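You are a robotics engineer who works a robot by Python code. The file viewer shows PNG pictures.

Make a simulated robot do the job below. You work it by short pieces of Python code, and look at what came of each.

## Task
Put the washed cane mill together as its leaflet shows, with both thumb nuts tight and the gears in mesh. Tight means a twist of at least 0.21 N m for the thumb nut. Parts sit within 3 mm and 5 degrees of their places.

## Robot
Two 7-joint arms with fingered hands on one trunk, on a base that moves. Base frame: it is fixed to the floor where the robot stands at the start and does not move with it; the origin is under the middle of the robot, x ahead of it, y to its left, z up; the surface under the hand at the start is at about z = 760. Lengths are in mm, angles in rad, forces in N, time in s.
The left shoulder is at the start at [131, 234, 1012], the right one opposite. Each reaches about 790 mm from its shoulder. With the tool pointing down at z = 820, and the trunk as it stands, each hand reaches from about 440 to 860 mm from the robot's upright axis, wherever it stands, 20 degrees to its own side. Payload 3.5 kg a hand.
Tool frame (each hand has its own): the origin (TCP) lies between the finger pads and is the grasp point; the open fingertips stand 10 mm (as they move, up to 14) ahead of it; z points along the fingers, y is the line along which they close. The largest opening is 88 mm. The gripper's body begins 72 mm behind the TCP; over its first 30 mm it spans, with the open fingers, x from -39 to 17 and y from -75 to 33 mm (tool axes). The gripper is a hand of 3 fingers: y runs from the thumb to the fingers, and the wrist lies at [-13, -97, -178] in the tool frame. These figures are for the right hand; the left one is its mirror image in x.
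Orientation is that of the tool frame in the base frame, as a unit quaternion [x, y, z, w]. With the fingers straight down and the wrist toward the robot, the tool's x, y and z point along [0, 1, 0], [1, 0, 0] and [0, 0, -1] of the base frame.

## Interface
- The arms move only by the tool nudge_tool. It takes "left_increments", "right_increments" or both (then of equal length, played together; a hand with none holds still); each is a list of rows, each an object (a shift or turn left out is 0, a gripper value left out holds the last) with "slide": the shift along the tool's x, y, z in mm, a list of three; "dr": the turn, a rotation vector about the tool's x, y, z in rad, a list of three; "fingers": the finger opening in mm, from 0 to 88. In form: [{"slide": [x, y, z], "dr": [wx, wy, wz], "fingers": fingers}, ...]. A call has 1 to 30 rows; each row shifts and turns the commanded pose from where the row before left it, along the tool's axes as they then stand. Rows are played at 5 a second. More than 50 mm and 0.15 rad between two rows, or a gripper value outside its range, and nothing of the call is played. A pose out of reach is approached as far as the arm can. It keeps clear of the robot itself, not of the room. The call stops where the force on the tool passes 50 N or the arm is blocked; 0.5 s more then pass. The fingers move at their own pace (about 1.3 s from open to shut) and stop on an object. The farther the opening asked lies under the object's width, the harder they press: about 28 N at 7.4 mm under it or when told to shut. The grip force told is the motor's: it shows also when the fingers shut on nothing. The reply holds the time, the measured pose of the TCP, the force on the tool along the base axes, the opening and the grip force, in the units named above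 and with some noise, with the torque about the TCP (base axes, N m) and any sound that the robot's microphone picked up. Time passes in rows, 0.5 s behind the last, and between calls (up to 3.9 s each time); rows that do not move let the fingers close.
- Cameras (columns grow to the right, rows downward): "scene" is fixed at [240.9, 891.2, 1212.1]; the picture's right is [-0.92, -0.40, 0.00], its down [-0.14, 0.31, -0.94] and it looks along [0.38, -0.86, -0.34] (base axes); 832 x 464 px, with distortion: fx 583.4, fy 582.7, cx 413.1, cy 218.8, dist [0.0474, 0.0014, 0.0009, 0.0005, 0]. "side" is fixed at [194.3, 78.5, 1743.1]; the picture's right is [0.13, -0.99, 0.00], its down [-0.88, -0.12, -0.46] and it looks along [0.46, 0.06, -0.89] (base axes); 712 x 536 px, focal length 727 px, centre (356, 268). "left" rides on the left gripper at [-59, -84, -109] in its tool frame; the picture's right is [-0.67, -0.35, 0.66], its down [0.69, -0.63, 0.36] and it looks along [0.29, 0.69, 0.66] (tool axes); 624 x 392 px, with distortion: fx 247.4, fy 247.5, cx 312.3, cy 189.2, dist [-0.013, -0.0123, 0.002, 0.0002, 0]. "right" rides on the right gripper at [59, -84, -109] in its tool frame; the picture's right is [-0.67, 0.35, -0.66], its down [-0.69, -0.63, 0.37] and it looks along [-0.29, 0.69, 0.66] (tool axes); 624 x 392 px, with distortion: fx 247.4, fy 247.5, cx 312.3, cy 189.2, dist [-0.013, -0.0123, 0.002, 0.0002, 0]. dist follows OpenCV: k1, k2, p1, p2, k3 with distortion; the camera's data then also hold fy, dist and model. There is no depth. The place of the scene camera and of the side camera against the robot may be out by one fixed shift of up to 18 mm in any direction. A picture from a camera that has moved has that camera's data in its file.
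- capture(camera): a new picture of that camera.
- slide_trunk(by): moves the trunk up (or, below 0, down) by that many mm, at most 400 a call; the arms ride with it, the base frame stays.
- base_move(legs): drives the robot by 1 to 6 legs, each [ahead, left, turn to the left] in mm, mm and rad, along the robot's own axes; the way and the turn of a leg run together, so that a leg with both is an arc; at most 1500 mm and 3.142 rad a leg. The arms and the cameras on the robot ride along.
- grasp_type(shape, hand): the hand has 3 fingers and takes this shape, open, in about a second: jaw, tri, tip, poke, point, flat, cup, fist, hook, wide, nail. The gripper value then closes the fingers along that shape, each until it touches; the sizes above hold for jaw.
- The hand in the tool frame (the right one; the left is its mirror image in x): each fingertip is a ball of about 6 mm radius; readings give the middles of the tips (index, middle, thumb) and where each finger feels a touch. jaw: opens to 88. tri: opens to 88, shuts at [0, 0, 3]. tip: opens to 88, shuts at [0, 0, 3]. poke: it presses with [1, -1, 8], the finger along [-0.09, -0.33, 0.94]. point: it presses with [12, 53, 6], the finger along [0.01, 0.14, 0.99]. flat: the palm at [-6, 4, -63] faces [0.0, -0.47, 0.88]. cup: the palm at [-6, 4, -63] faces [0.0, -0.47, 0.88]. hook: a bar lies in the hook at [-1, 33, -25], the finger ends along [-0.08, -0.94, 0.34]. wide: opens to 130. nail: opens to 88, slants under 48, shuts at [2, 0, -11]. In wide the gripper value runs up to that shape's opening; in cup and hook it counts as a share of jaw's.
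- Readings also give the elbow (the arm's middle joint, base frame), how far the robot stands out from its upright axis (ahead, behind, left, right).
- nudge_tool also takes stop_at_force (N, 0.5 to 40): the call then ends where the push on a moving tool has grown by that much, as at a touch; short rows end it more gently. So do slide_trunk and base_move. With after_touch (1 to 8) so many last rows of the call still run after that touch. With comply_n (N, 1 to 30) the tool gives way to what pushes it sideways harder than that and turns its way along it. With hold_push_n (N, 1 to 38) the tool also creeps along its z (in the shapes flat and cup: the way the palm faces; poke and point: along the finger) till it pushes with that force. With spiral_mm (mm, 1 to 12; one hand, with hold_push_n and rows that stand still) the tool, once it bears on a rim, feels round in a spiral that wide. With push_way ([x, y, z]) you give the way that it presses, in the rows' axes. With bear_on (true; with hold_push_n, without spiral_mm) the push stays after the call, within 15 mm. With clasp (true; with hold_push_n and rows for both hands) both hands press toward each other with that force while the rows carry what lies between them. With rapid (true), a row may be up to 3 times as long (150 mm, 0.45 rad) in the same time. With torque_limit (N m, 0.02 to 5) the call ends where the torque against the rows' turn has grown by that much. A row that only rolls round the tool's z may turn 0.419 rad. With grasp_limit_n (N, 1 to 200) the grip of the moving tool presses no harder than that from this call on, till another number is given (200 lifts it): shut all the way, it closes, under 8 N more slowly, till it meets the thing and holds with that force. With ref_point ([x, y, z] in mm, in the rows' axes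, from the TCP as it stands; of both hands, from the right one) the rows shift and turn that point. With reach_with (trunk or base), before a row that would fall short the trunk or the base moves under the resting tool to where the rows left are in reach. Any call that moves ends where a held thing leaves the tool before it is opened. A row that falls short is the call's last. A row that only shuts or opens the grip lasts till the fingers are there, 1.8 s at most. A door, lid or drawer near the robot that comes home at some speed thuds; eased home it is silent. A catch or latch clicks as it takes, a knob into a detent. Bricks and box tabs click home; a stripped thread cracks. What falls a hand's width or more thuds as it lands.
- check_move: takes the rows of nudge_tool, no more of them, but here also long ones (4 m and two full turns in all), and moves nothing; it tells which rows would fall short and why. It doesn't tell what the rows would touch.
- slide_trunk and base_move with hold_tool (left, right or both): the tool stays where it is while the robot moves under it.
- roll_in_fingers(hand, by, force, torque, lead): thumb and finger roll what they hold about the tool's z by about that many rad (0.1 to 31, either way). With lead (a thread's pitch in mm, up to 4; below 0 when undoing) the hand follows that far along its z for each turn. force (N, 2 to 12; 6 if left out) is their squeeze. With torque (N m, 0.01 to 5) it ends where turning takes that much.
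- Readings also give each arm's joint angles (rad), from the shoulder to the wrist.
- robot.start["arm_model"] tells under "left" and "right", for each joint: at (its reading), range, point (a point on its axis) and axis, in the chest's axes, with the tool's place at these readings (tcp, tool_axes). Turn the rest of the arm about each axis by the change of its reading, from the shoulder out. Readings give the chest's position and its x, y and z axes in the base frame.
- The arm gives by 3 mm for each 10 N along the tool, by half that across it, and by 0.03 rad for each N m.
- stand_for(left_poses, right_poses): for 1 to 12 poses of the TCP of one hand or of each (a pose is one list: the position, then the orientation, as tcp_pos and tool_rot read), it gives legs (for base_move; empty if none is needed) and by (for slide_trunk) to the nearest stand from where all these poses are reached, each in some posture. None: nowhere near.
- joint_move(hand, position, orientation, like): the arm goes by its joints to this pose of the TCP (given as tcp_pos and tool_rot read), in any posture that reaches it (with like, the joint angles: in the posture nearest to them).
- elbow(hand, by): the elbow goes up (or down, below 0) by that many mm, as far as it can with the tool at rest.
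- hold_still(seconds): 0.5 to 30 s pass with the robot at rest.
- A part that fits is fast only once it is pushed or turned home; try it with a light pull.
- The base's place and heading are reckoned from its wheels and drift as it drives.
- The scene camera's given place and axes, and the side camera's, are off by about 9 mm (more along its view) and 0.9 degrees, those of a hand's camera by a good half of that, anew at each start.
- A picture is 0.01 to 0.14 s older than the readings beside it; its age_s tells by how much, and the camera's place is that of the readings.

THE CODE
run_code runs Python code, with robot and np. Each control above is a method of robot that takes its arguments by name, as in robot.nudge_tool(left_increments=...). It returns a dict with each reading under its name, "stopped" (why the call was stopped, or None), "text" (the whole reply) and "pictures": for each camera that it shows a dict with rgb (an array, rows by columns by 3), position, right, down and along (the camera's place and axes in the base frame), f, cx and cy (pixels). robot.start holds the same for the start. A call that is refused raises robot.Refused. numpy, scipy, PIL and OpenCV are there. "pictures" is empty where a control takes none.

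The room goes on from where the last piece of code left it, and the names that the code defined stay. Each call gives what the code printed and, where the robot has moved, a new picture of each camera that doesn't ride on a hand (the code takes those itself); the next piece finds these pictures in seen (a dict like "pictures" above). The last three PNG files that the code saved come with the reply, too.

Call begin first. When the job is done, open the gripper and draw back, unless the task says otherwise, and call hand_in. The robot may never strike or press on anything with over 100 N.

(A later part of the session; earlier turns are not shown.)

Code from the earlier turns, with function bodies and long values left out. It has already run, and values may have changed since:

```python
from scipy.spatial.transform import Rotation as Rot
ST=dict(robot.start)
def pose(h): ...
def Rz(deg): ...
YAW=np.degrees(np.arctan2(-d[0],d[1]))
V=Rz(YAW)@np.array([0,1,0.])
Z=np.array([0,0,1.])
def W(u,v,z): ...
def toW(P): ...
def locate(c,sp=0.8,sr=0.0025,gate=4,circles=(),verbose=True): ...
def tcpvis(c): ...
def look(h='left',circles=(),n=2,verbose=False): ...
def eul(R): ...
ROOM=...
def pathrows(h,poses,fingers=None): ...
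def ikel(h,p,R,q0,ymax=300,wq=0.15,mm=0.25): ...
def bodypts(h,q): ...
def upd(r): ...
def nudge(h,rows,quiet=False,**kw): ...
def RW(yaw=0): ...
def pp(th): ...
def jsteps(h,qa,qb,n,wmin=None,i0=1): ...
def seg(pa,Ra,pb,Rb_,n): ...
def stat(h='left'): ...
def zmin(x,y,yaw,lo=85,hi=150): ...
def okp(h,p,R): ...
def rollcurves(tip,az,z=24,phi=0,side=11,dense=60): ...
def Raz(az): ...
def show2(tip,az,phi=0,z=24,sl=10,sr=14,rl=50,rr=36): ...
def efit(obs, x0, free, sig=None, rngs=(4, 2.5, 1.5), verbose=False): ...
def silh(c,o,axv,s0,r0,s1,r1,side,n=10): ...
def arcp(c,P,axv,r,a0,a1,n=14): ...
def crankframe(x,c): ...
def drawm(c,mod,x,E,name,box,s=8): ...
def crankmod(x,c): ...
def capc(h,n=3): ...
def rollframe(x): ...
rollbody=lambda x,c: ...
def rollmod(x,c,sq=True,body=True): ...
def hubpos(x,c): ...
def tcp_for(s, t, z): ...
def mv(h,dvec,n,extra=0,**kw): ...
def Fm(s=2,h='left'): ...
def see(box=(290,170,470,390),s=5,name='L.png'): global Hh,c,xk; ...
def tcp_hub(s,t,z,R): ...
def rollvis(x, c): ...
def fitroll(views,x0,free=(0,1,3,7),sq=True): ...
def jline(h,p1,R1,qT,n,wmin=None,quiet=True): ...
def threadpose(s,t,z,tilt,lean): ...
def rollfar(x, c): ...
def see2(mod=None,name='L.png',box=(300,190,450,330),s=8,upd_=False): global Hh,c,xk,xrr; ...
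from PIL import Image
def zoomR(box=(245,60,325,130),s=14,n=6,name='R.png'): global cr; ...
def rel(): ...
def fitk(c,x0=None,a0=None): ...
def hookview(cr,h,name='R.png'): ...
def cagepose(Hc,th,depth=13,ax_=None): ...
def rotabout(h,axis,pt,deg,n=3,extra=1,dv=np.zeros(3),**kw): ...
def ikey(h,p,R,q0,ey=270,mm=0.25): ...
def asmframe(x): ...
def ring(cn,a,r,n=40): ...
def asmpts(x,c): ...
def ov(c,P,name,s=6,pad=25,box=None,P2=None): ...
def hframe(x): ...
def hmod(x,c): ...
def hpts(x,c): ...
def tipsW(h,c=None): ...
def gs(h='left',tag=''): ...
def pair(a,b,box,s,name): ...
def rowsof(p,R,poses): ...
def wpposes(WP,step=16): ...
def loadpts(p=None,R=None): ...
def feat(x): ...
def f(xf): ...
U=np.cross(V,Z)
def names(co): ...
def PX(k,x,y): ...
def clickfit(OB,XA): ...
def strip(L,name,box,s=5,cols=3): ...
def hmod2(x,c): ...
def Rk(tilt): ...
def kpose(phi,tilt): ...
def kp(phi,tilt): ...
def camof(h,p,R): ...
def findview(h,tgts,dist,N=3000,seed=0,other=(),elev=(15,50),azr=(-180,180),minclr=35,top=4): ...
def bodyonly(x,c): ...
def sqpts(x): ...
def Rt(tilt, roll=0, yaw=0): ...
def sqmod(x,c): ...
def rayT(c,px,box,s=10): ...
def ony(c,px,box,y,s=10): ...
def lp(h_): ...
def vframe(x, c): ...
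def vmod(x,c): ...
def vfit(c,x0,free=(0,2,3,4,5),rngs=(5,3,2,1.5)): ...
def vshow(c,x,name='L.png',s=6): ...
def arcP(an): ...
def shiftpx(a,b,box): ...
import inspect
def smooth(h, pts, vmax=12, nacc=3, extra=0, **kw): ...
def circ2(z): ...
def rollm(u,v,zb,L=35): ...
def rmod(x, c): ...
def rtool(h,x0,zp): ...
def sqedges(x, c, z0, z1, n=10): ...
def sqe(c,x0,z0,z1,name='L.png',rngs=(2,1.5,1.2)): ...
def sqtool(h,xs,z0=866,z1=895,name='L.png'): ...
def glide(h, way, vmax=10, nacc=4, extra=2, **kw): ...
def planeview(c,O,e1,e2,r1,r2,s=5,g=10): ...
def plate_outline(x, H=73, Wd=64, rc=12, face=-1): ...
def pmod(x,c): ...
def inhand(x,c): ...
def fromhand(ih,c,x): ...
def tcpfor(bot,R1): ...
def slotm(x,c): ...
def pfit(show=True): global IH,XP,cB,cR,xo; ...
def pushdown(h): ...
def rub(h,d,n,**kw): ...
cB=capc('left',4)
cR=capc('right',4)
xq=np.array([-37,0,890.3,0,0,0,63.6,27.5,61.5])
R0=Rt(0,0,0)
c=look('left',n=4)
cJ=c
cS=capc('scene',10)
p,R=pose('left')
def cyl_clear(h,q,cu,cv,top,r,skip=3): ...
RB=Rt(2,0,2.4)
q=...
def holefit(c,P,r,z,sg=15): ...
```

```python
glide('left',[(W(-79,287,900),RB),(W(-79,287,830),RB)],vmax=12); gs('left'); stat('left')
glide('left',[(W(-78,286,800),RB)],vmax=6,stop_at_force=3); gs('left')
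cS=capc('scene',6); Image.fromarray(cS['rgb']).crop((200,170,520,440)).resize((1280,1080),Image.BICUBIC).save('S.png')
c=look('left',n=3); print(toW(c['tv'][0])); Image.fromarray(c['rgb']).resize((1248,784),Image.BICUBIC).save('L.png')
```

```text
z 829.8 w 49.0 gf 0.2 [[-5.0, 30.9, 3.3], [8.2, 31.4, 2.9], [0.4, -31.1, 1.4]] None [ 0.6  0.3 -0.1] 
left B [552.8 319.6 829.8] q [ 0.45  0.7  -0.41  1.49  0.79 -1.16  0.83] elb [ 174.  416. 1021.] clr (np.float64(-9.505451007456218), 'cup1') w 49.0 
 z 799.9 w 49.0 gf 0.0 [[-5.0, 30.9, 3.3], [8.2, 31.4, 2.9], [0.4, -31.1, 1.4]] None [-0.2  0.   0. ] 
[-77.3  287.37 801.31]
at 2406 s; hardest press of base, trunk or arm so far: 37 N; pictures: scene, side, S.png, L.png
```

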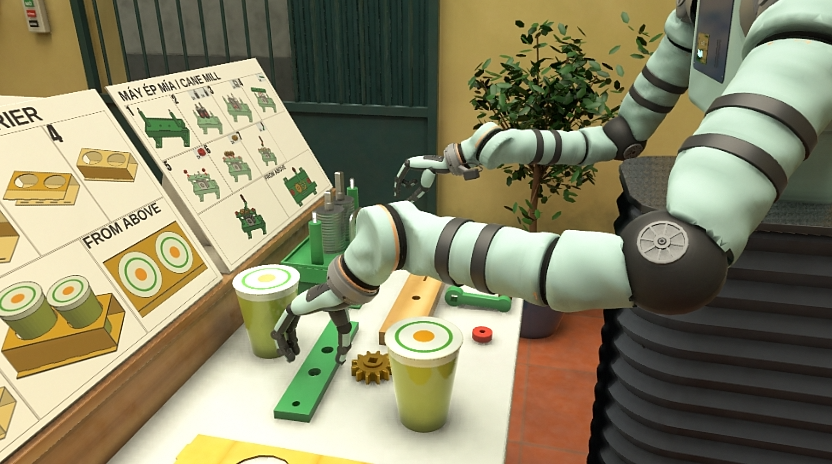

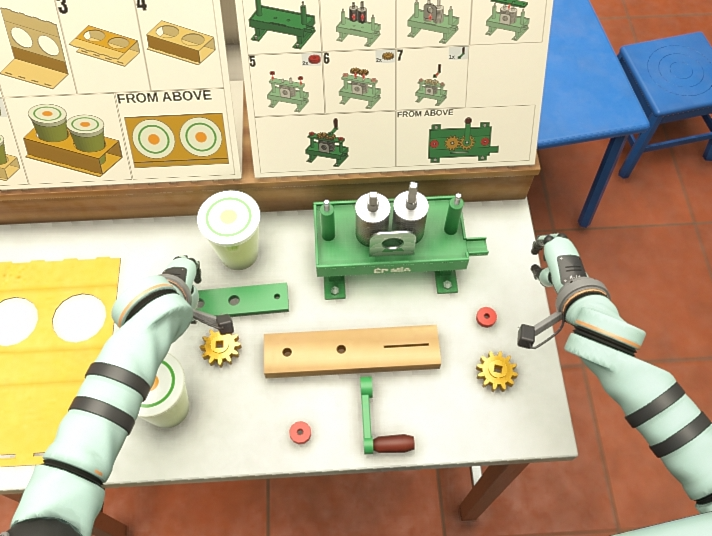

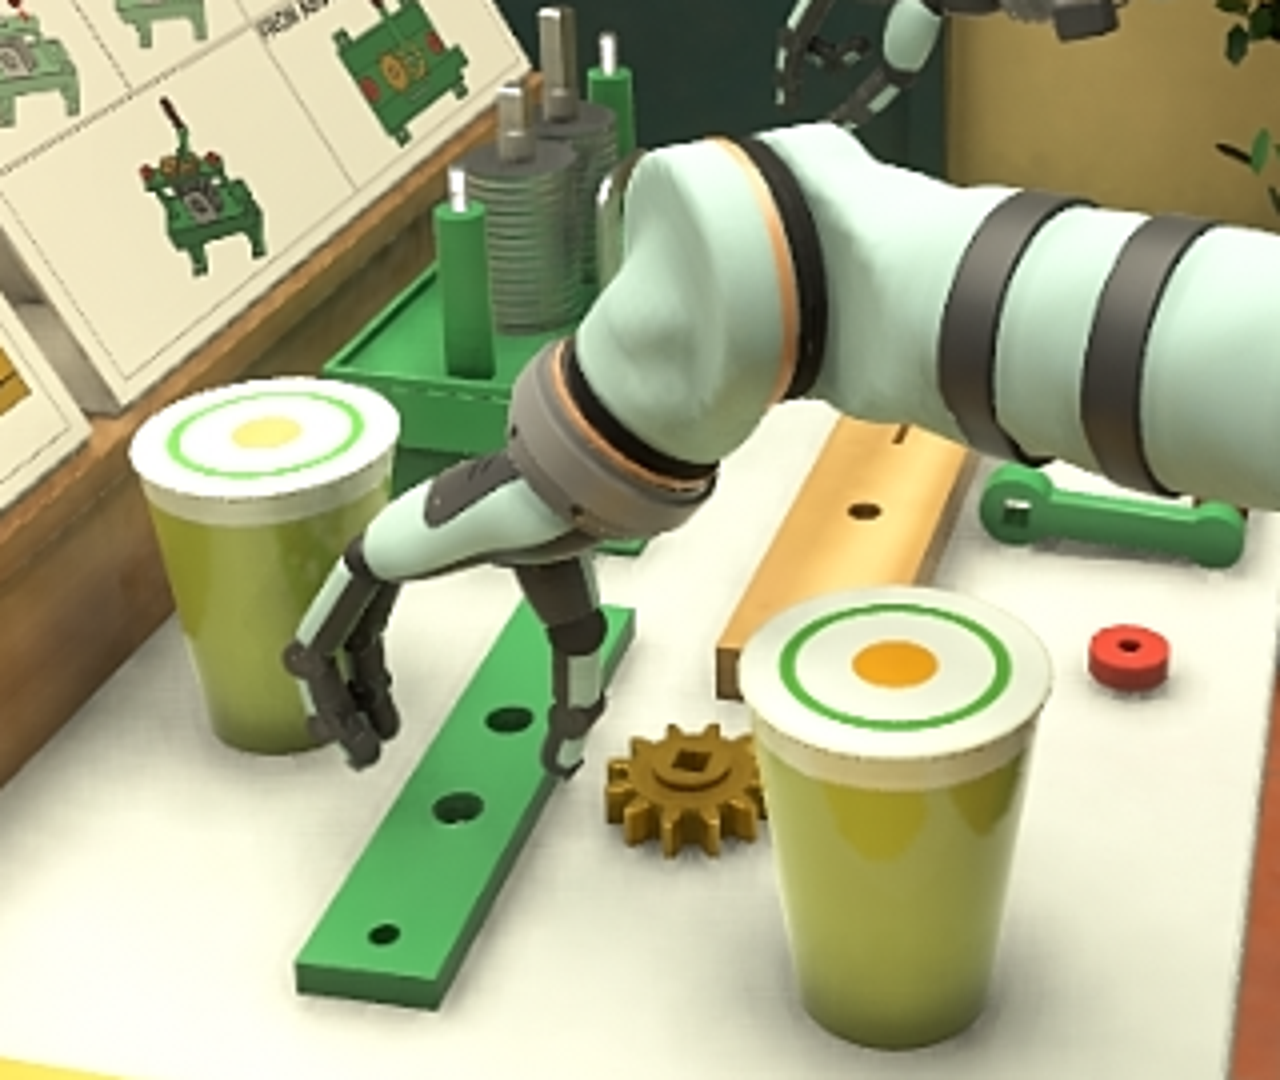

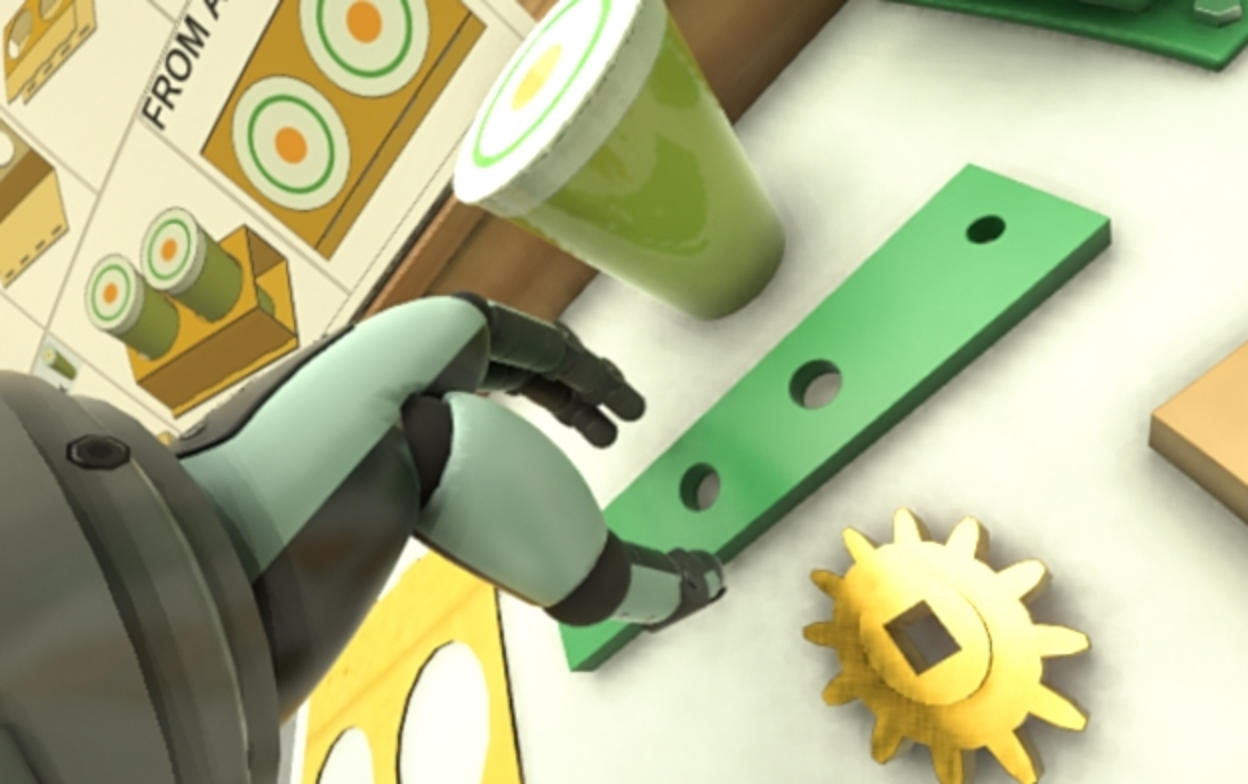

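```python
d=pose('left')[0]-c['tv'][0]; d[2]=0
glide('left',[(W(-72,280,784)+d,RB),(W(-70.7,260.3,782)+d,RB)],vmax=6,stop_at_force=3); gs('left')
c=look('left',n=3); print(toW(c['tv'][0]),eul(c['tv'][1]))
cc=capc('left',3); hs=[holefit(cc,P,r,771) for P,r in [((-69.5,234.3),8.4),((-66.8,170.3),4.5)]]; print(np.round(hs,1)); ctr=hs[0][:2]+(hs[0][:2]-hs[1][:2])/64*26
p,R=tcpvis(cc); t=R.T@(W(ctr[0],ctr[1],p[2]-3)-p); print('centre in tool',t.round(1))
nudge('left',[{'slide':[float(t[0]-0.7),float(t[1]+0.7),0]},{},{}],quiet=True)
for k in range(8):
    mv('left',-(4 if k<2 else 1.5)*Z,2,extra=2); gs('left',str(k))
    if ST['stopped'] or ST['left_mean force'][2]>1: break
cc=capc('left',3); Image.fromarray(cc['rgb']).crop((200,60,560,350)).resize((1440,1160),Image.BICUBIC).save('L.png')
```

```text
z 783.3 w 49.0 gf 0.0 [[-5.0, 30.9, 3.3], [8.2, 31.4, 2.9], [0.4, -31.1, 1.4]] None [0.1 0.1 0.3] 
[-71.68 259.6  783.43] [ 0.17 -2.13  2.68]
[[-71.3 233.7   8.5]
 [-68.5 169.7   4.7]]
centre in tool [ 0.1 -0.8  3. ]
0 z 779.1 w 49.0 gf 0.0 [[-5.0, 30.9, 3.3], [8.2, 31.4, 2.9], [0.4, -31.1, 1.4]] None [-0.3 -0.4 -0.3] 
1 z 774.3 w 49.0 gf 0.0 [[-5.0, 30.9, 3.3], [8.2, 31.4, 2.9], [0.4, -31.1, 1.4]] None [-0.3  0.  -0.1] 
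2 z 772.4 w 49.0 gf 0.0 [[-5.0, 30.9, 3.3], [8.2, 31.4, 2.9], [0.4, -31.1, 1.4]] None [0.1 0.  0.2] 
3 z 773.0 w 49.0 gf 0.1 [[-5.0, 30.9, 3.3], [8.2, 31.4, 2.9], [0.4, -31.1, 1.4]] None [-0.1  0.  -0.2] 
4 z 771.7 w 49.0 gf 0.1 [[-5.0, 30.9, 3.3], [8.2, 31.4, 2.9], [0.4, -31.1, 1.4]] None [0.1 0.  0.2] 
5 z 770.9 w 50.7 gf 0.0 [[-5.0, 30.9, 3.3], [8.2, 31.4, 2.9], [1.0, -30.8, 3.2]] [None, None, [-1.6, -34.5, 10.3]] [0.3 1.  3.9]
at 2415 s; hardest press of base, trunk or arm so far: 37 N; pictures: scene, side, L.png
```

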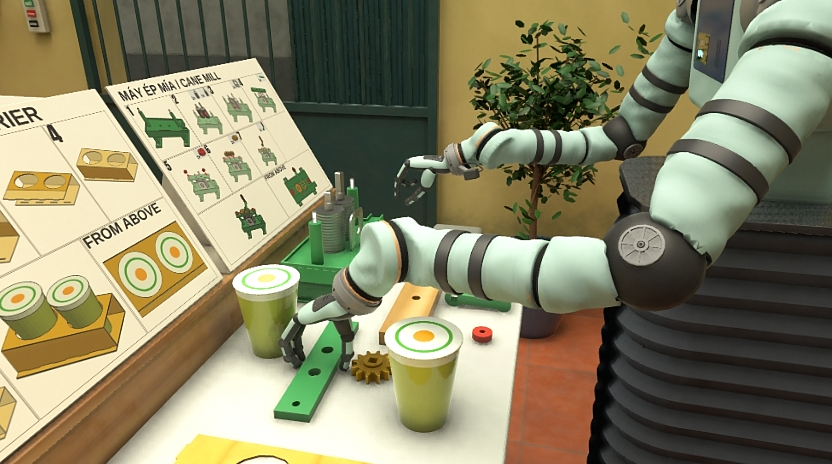

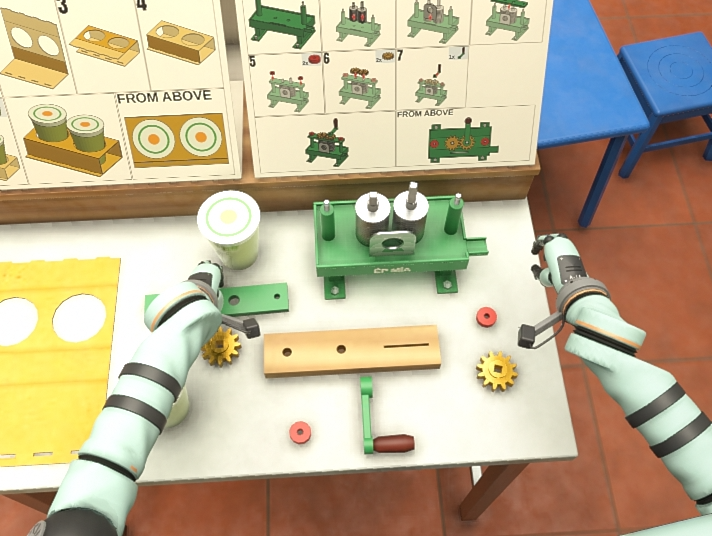

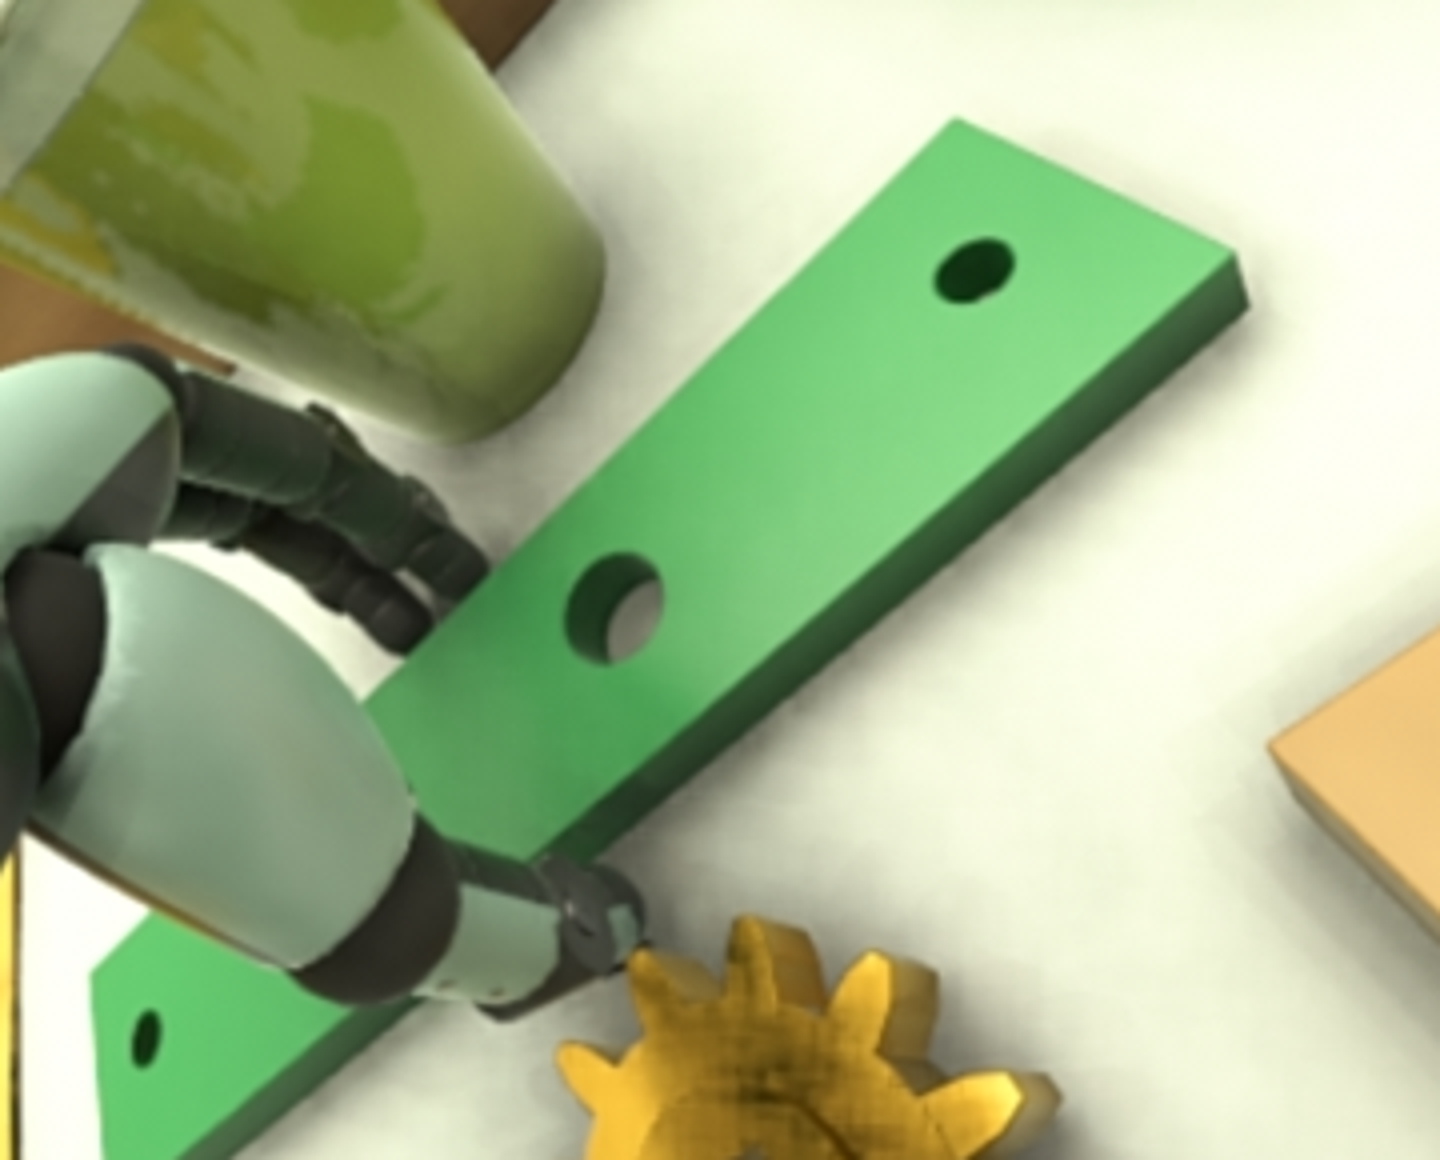

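```python
p,R=pose('left'); rotabout('left',R[:,0],p+R@np.array([0,-34.5,10.3]),2.3,n=3,extra=3,dv=0.5*Z); gs('left'); print(eul(pose('left')[1]))
nudge('left',[{'fingers':0},{},{},{},{}],quiet=True,grasp_limit_n=22); gs('left','22')
cc=capc('left',3); Image.fromarray(cc['rgb']).crop((200,60,560,350)).resize((1440,1160),Image.BICUBIC).save('L.png')
```

```text
z 769.3 w 49.6 gf 0.0 [[-5.0, 30.9, 3.3], [8.2, 31.4, 2.9], [-1.1, -31.1, 2.1]] [None, [8.7, 31.1, 10.0], None] [ 0.6 -0.1  2.9] 
[-0.2  -0.3   2.54]
22 z 769.4 w 36.0 gf 22.1 [[-4.6, 25.9, 2.5], [9.2, 26.3, 3.4], [-0.7, -25.1, 1.6]] [[-5.6, 22.7, 3.7], [8.8, 23.2, 3.6], [-0.6, -22.6, 3.4]] [0.8 0.4 3. ]
at 2418 s; hardest press of base, trunk or arm so far: 37 N; pictures: scene, side, L.png
```

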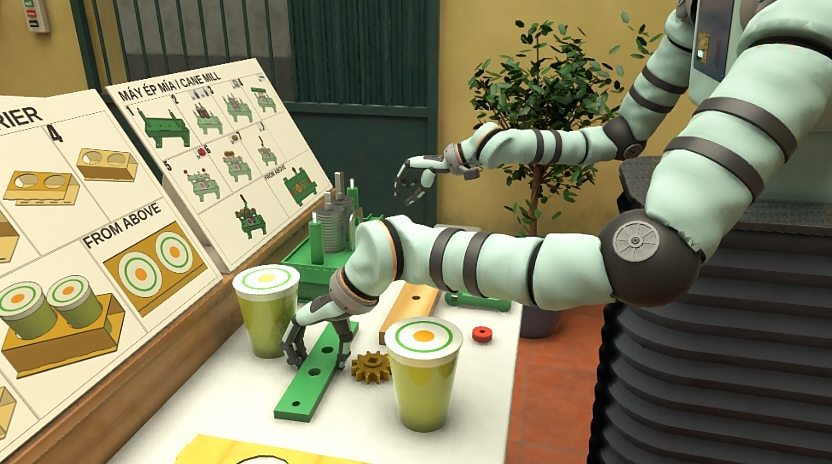

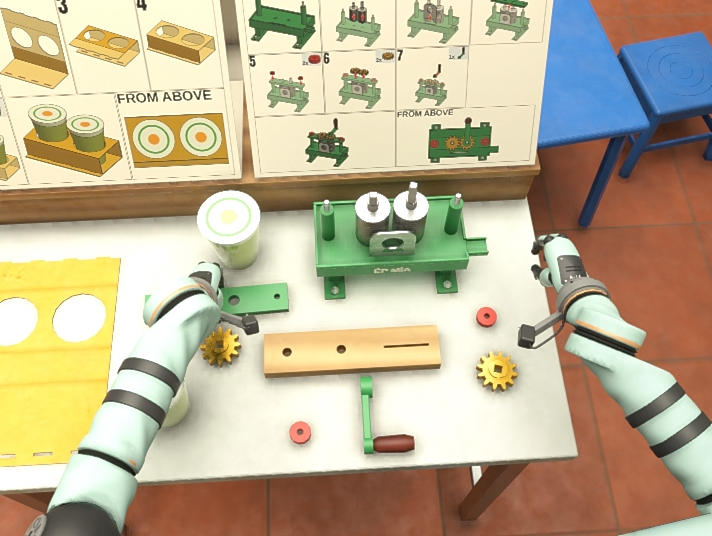

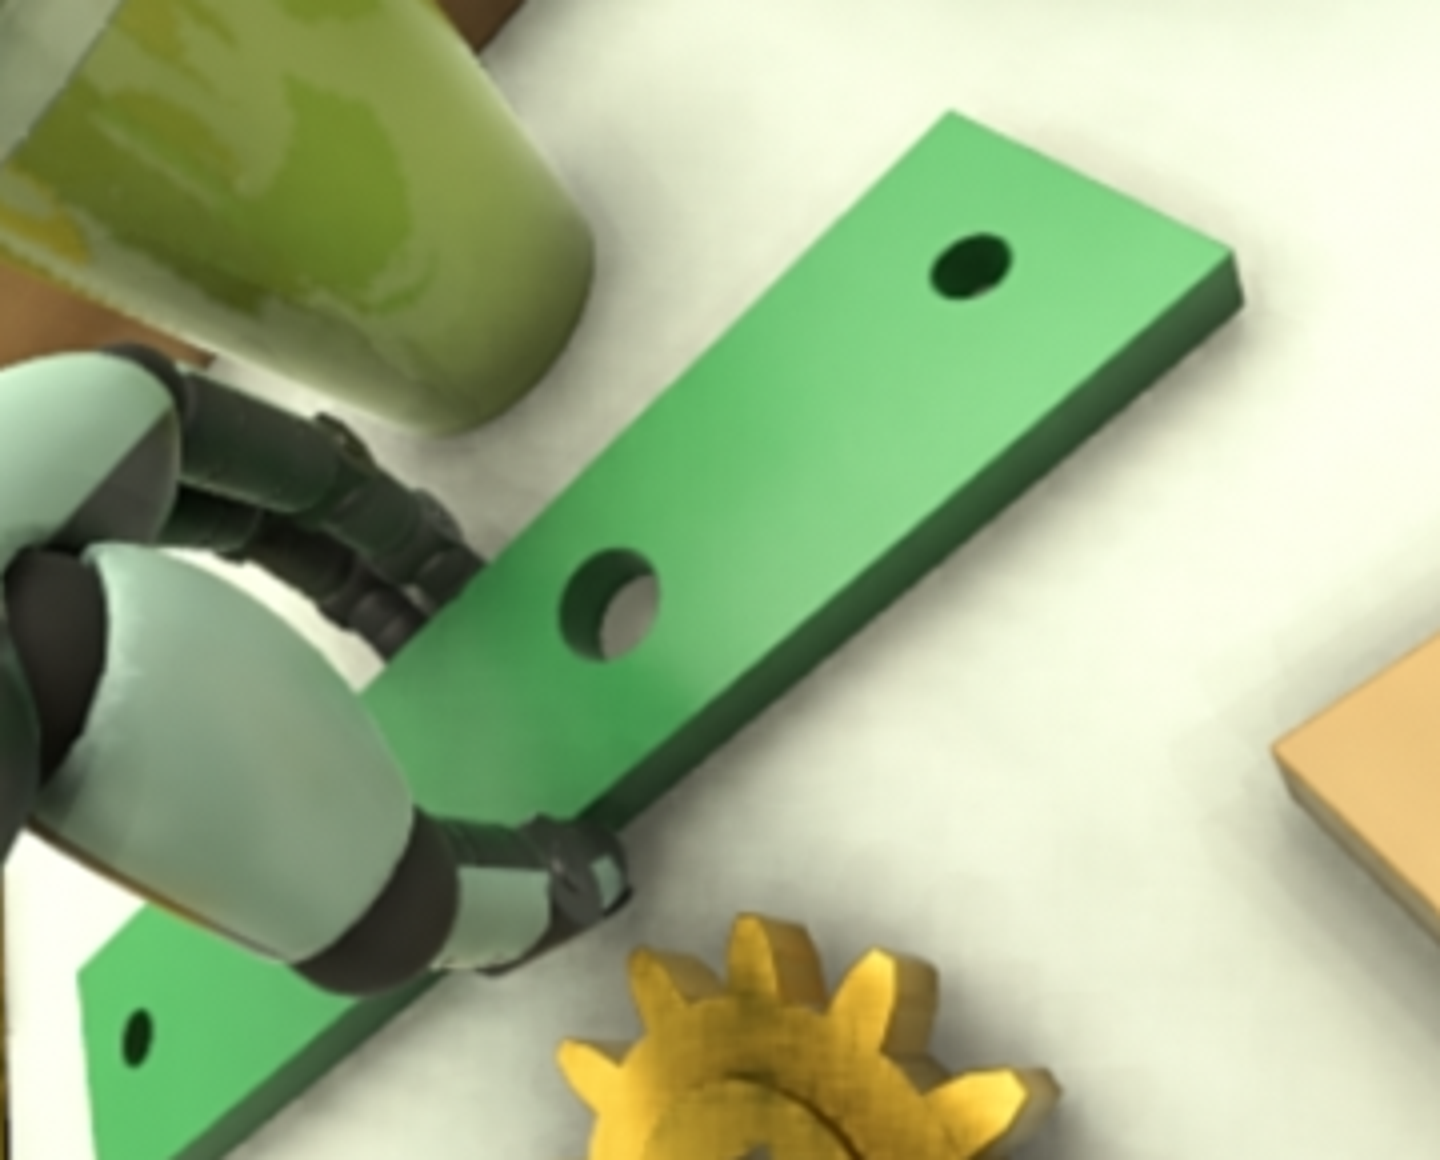

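```python
def bframe(x):
    # x: top-centre u,v,z, yaw, pitch (back edge down), roll (left end up), deg
    Rm=Rz(YAW+x[3])@Rot.from_euler('y',x[4],degrees=True).as_matrix()@Rot.from_euler('x',x[5],degrees=True).as_matrix(); return W(*x[:3]),Rm
def bpt(x,P): O,Rm=bframe(x); return O+np.atleast_2d(P)@Rm.T
def bmod(x,c):
    im=c['rgb'].astype(float); L=lambda a,b,n: bpt(x,np.linspace(a,b,n)); t=np.linspace(0,2*np.pi,20,endpoint=False); C=lambda v,r: bpt(x,np.c_[r*np.cos(t),v+r*np.sin(t),0*t])
    return [(C(-26,8.55),im,12),(C(-90,4.6),im,12),(C(90,4.6),im,12),(L((22,-102,0),(22,15,0),20),im,12),(L((-22,-102,0),(-22,-10,0),16),im,12),(L((-20,-106,0),(20,-106,0),8),im,12),(L((-18,106,0),(20,106,0),8),im,12),(L((-22,45,0),(-22,100,0),6),im,12)]
def bin_(x,c): p,R=tcpvis(c); O,Rm=bframe(x); return R.T@(O-p),R.T@Rm
def bfrom(ih,p,R):
    e=Rot.from_matrix(Rz(-YAW)@R@ih[1]).as_euler('ZYX',degrees=True); return np.r_[toW(p+R@ih[0]),e]
def bfit(c,ih,free=(0,1,2,3,4,5),rngs=(3,2,1.5,1.2),mod=None):
    x,E=efit([(c,mod or bmod)],bfrom(ih,*tcpvis(c)),list(free),sig=[3,3,3,3,3,3],rngs=rngs); return x,bin_(x,c),len(E[0])
def ihs(ih): return np.r_[ih[0],Rot.from_matrix(RW(0).T@Rz(YAW)).inv().__mul__(Rot.from_matrix(ih[1])).as_euler('ZYX',degrees=True)].round(1)
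xb=np.array([-72,260,770.5,2.5,0,0.]); xb,BH,n=bfit(cc,bin_(xb,cc)); print(xb.round(1),n,'in hand',ihs(BH))
mv('left',9*Z,5,extra=3); gs('left','lift'); print(ST['left_torque'])
cc=capc('left',3); xb,BH,n=bfit(cc,BH,rngs=(5,3,2,1.5,1.2)); print(xb.round(1),n,'in hand',ihs(BH))
ov(cc,np.vstack([m[0] for m in bmod(xb,cc)]),'L.png',5,pad=15)
```

```text
[-72.4 260.  770.7   2.5   0.2   0.1] 118 in hand [ 1.  -0.5 -0.9 -0.   0.4  0.4]
lift z 774.1 w 34.8 gf 22.0 [[-6.1, 25.5, 2.7], [9.2, 26.3, 3.4], [-0.3, -25.0, 1.4]] [[-5.7, 22.2, 3.0], [9.0, 22.1, 2.7], [-1.2, -21.4, 1.9]] [-0.1  0.  -7.3] 
[0.009, -0.02, 0.04]
[-72.1 258.8 775.4   2.7   0.1  -0.2] 118 in hand [ 0.8 -0.9 -0.2  0.2  0.2  0.1]
at 2420 s; hardest press of base, trunk or arm so far: 37 N; pictures: scene, side, L.png
```

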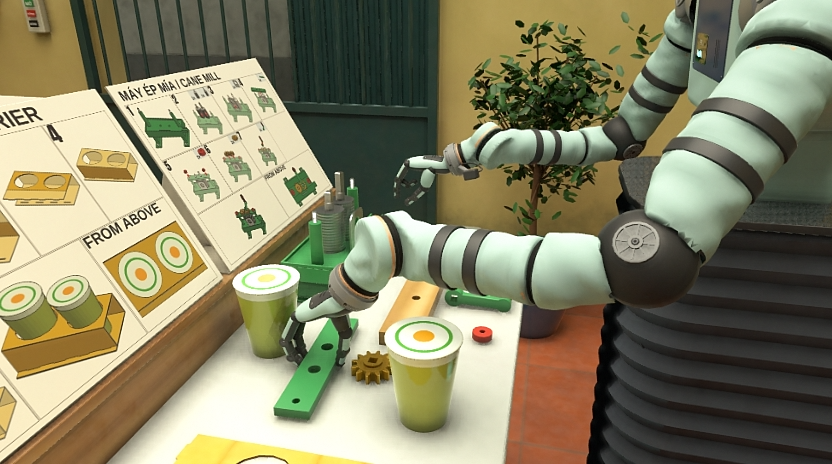

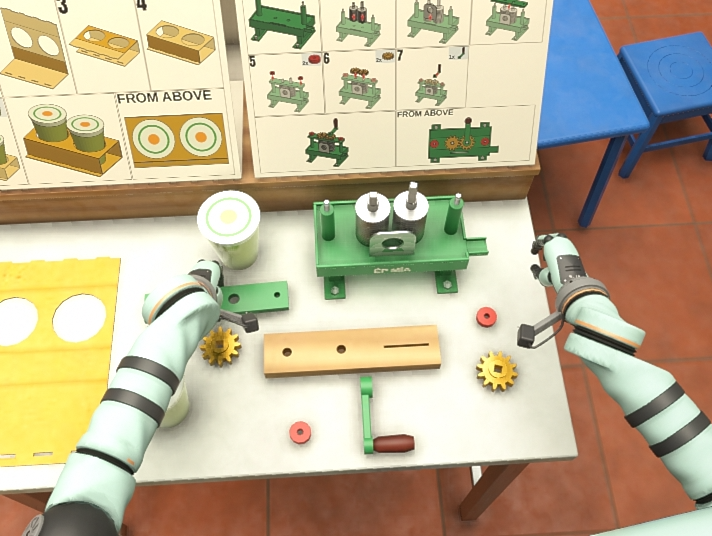

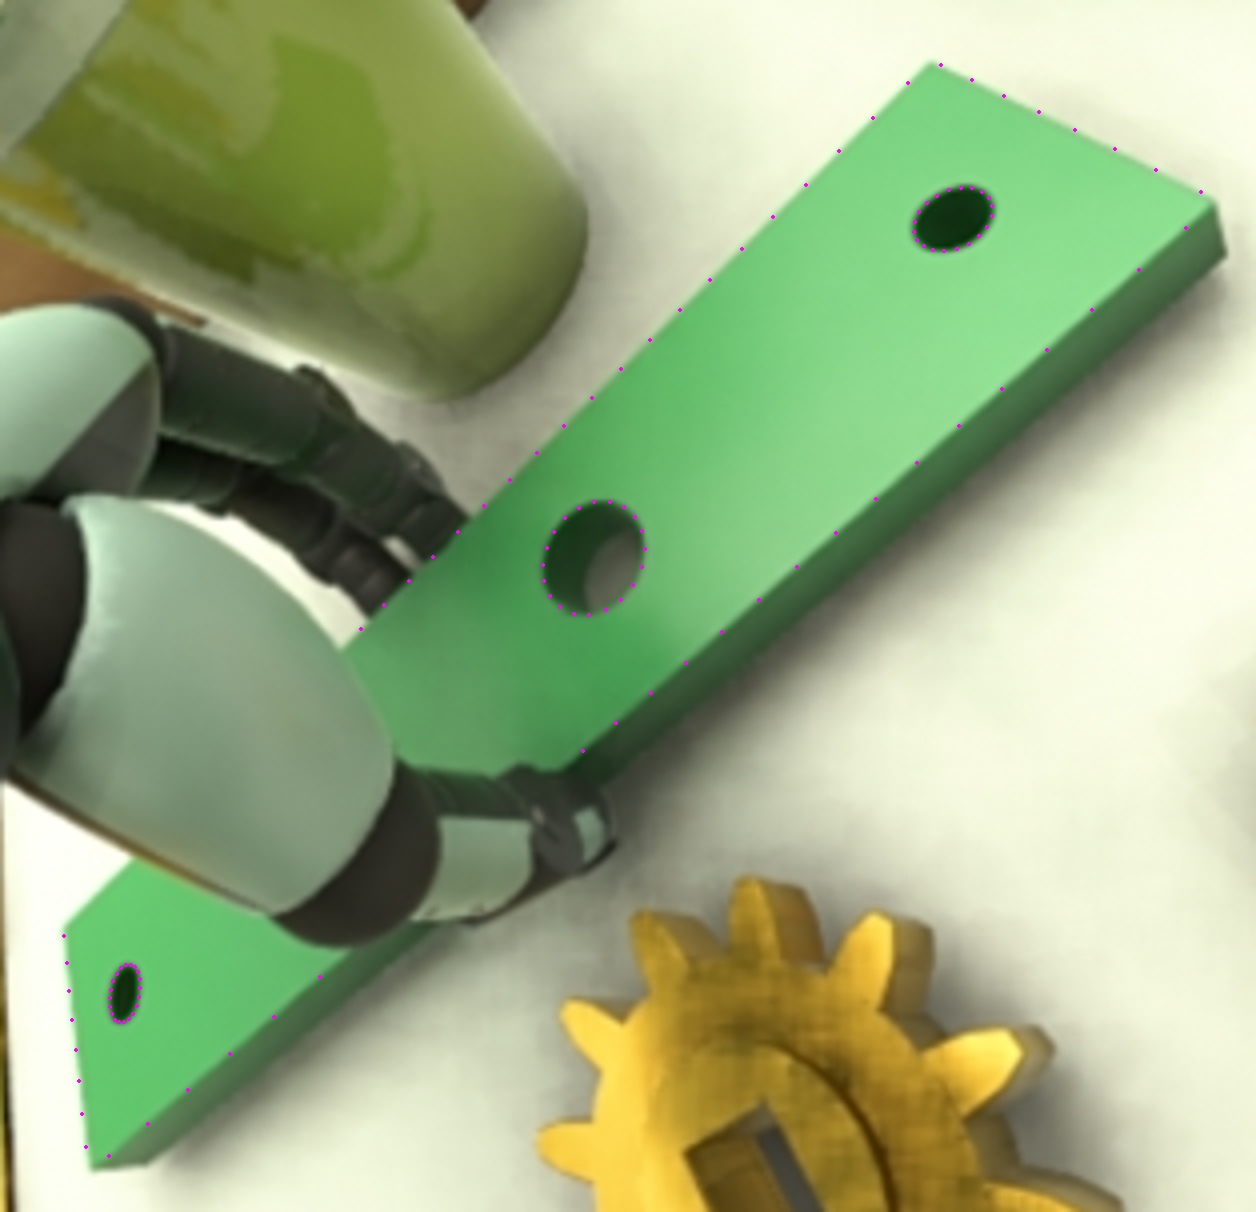

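```python
nudge('left',[{'fingers':0},{},{},{}],quiet=True,grasp_limit_n=28); gs('left','28')
def brep(tag='',show=False):
    global xb,BH,cc
    cc=capc('left',2); xb,BH,n=bfit(cc,BH); print(tag,'t %.0f'%ST['time_s'],xb.round(1),n,'in hand',ihs(BH))
    if show: ov(cc,np.vstack([m[0] for m in bmod(xb,cc)]),'L.png',5,pad=15)
brep()
for k in range(3):
    nudge('left',[{'slide':[0,0,-1]},{'slide':[1,0,1]},{'slide':[0,1,-1]},{'slide':[-1,-1,1]}]*4+[{},{},{}],quiet=True); gs('left',str(k)); brep()
upd(robot.hold_still(seconds=6)); gs('left'); brep()
```

```text
28 z 774.0 w 33.1 gf 28.0 [[-6.1, 25.5, 2.7], [9.2, 26.3, 3.4], [-1.9, -24.8, 2.9]] [[-6.5, 23.2, 2.8], [9.2, 22.1, 3.6], [-1.9, -21.8, 3.1]] [-0.1  0.3 -7.1] 
 t 2420 [-72.1 258.4 775.2   3.7   0.1  -0.1] 118 in hand [ 0.4 -0.8 -0.1  1.2  0.2  0.3]
0 z 779.0 w 33.1 gf 28.1 [[-6.1, 25.5, 2.7], [9.2, 26.3, 3.4], [-0.5, -25.3, 2.3]] [[-5.6, 22.1, 3.0], [8.5, 21.4, 2.5], [-1.4, -22.3, 2.5]] [-0.2  0.  -6.8] 
 t 2425 [-71.6 258.9 778.3   3.    0.1  -0.4] 118 in hand [ 0.8 -0.8 -0.   0.4  0.3  0. ]
1 z 778.6 w 33.1 gf 28.2 [[-6.1, 25.5, 2.7], [9.2, 26.3, 3.4], [-0.5, -25.3, 2.3]] [[-6.1, 21.8, 2.9], [8.9, 22.5, 3.8], [-0.8, -21.8, 2.6]] [-0.  -0.4 -7.1] 
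 t 2429 [-72.  259.1 777.9   3.    0.1  -0.4] 118 in hand [ 0.8 -0.8 -0.1  0.4  0.3  0. ]
2 z 779.4 w 32.0 gf 27.9 [[-5.0, 25.1, 2.9], [8.6, 24.5, 3.2], [-1.3, -24.7, 3.8]] [[-4.8, 21.9, 3.4], [8.2, 22.2, 3.2], [-2.0, -23.3, 3.0]] [ 0.3  0.  -7.3] 
 t 2433 [-72.2 258.8 778.5   4.2   0.1  -0.7] 118 in hand [ 0.4 -1.2  0.2  1.6  0.2 -0.3]
 z 779.4 w 32.0 gf 27.8 [[-5.0, 25.1, 2.9], [8.6, 24.5, 3.2], [-0.6, -25.3, 3.3]] [[-5.0, 21.7, 2.5], [8.6, 22.1, 2.9], [-1.4, -21.9, 3.2]] [-0.  -0.1 -7. ] 
 t 2439 [-72.2 259.2 778.5   3.2   0.1  -0.6] 118 in hand [ 0.8 -1.2  0.2  0.6  0.3 -0.2]
at 2439 s; hardest press of base, trunk or arm so far: 37 N; pictures: scene, side
```

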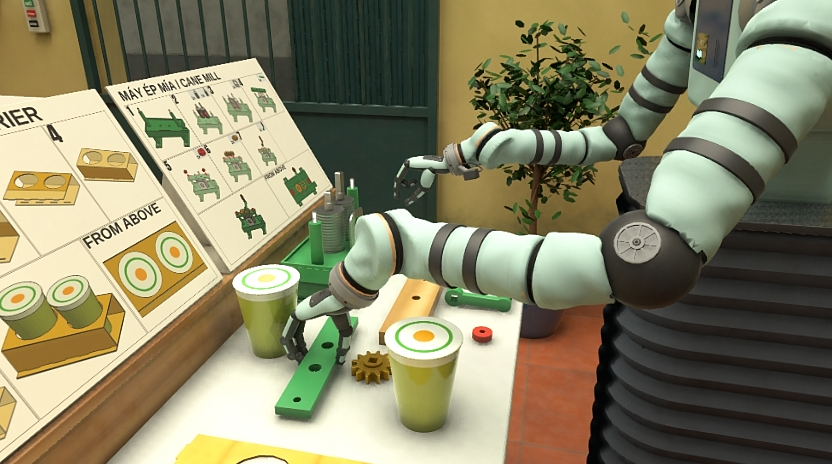

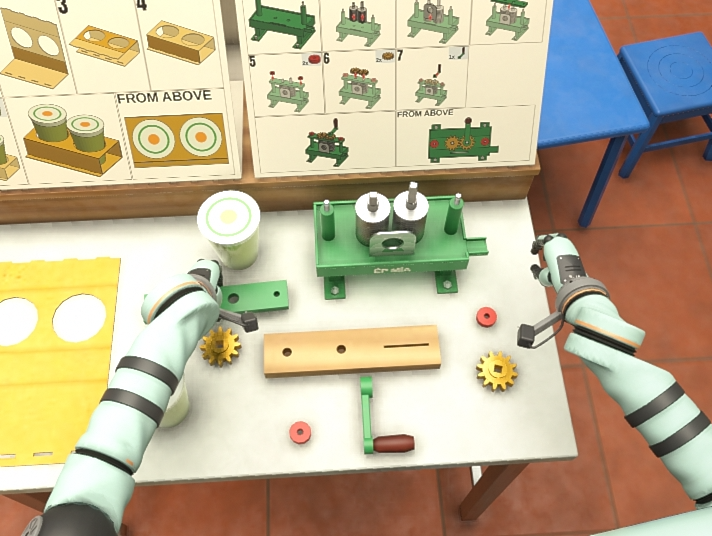

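```python
p,R=pose('left'); R1=Rz(-xb[3])@Rot.from_rotvec(U*np.radians(-xb[5])).as_matrix()@R
way=[(W(-74,262,792),R),(W(-90,266,812),R),(W(-92,266,900),R),(W(-92,240,945),R1)]
print(robot.check_move(left_increments=pathrows('left',way+[(W(-70,0,970),R1),(W(0,0,970),R1),(W(0,0,908),R1)]))['text'][:80])
glide('left',way,vmax=9); gs('left'); brep()
if ihs(BH)[2]<1.2:
    glide('left',[(W(-80,150,970),R1),(W(-55,0,971),R1)],vmax=13); gs('left'); brep(show=True)
c=look('left',n=3,verbose=True); print(toW(c['tv'][0]),toW(tcpvis(cc)[0]))
Image.fromarray(c['rgb']).resize((1248,784),Image.BICUBIC).save('A.png')
```

```text
every row is in reach
left fingertips at the last pose, as now bent (base frame)
 z 943.3 w 32.0 gf 28.1 [[-5.9, 24.5, 3.6], [10.5, 24.6, 2.7], [-0.6, -25.3, 3.3]] [[-6.2, 22.2, 3.7], [9.6, 21.2, 3.2], [-0.4, -22.3, 3.4]] [ 0.   0.1 -7. ] 
 t 2444 [-93.5 240.4 942.2  -0.8   0.3   0.6] 115 in hand [ 0.8 -1.1  0.8 -0.1  0.3  0.1]
 z 970.2 w 31.8 gf 27.7 [[-5.7, 24.9, 3.9], [10.5, 24.6, 2.7], [-0.6, -25.3, 3.3]] [[-4.5, 22.8, 4.6], [9.9, 22.3, 2.6], [-1.6, -21.9, 3.8]] [-0.2  0.1 -7.1] 
 t 2450 [-53.5   1.3 969.7   0.2   0.2   0.4] 116 in hand [ 0.9 -1.2  1.   0.9  0.1  0. ]
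loc 891 n 172 med 0.24 dpos [ 0.06  1.22 -0.02] drot [-0.05  0.02  0.02]
[-52.17   1.64 970.69] [-52.33   0.39 970.76]
at 2450 s; hardest press of base, trunk or arm so far: 37 N; pictures: scene, side, L.png, A.png
```

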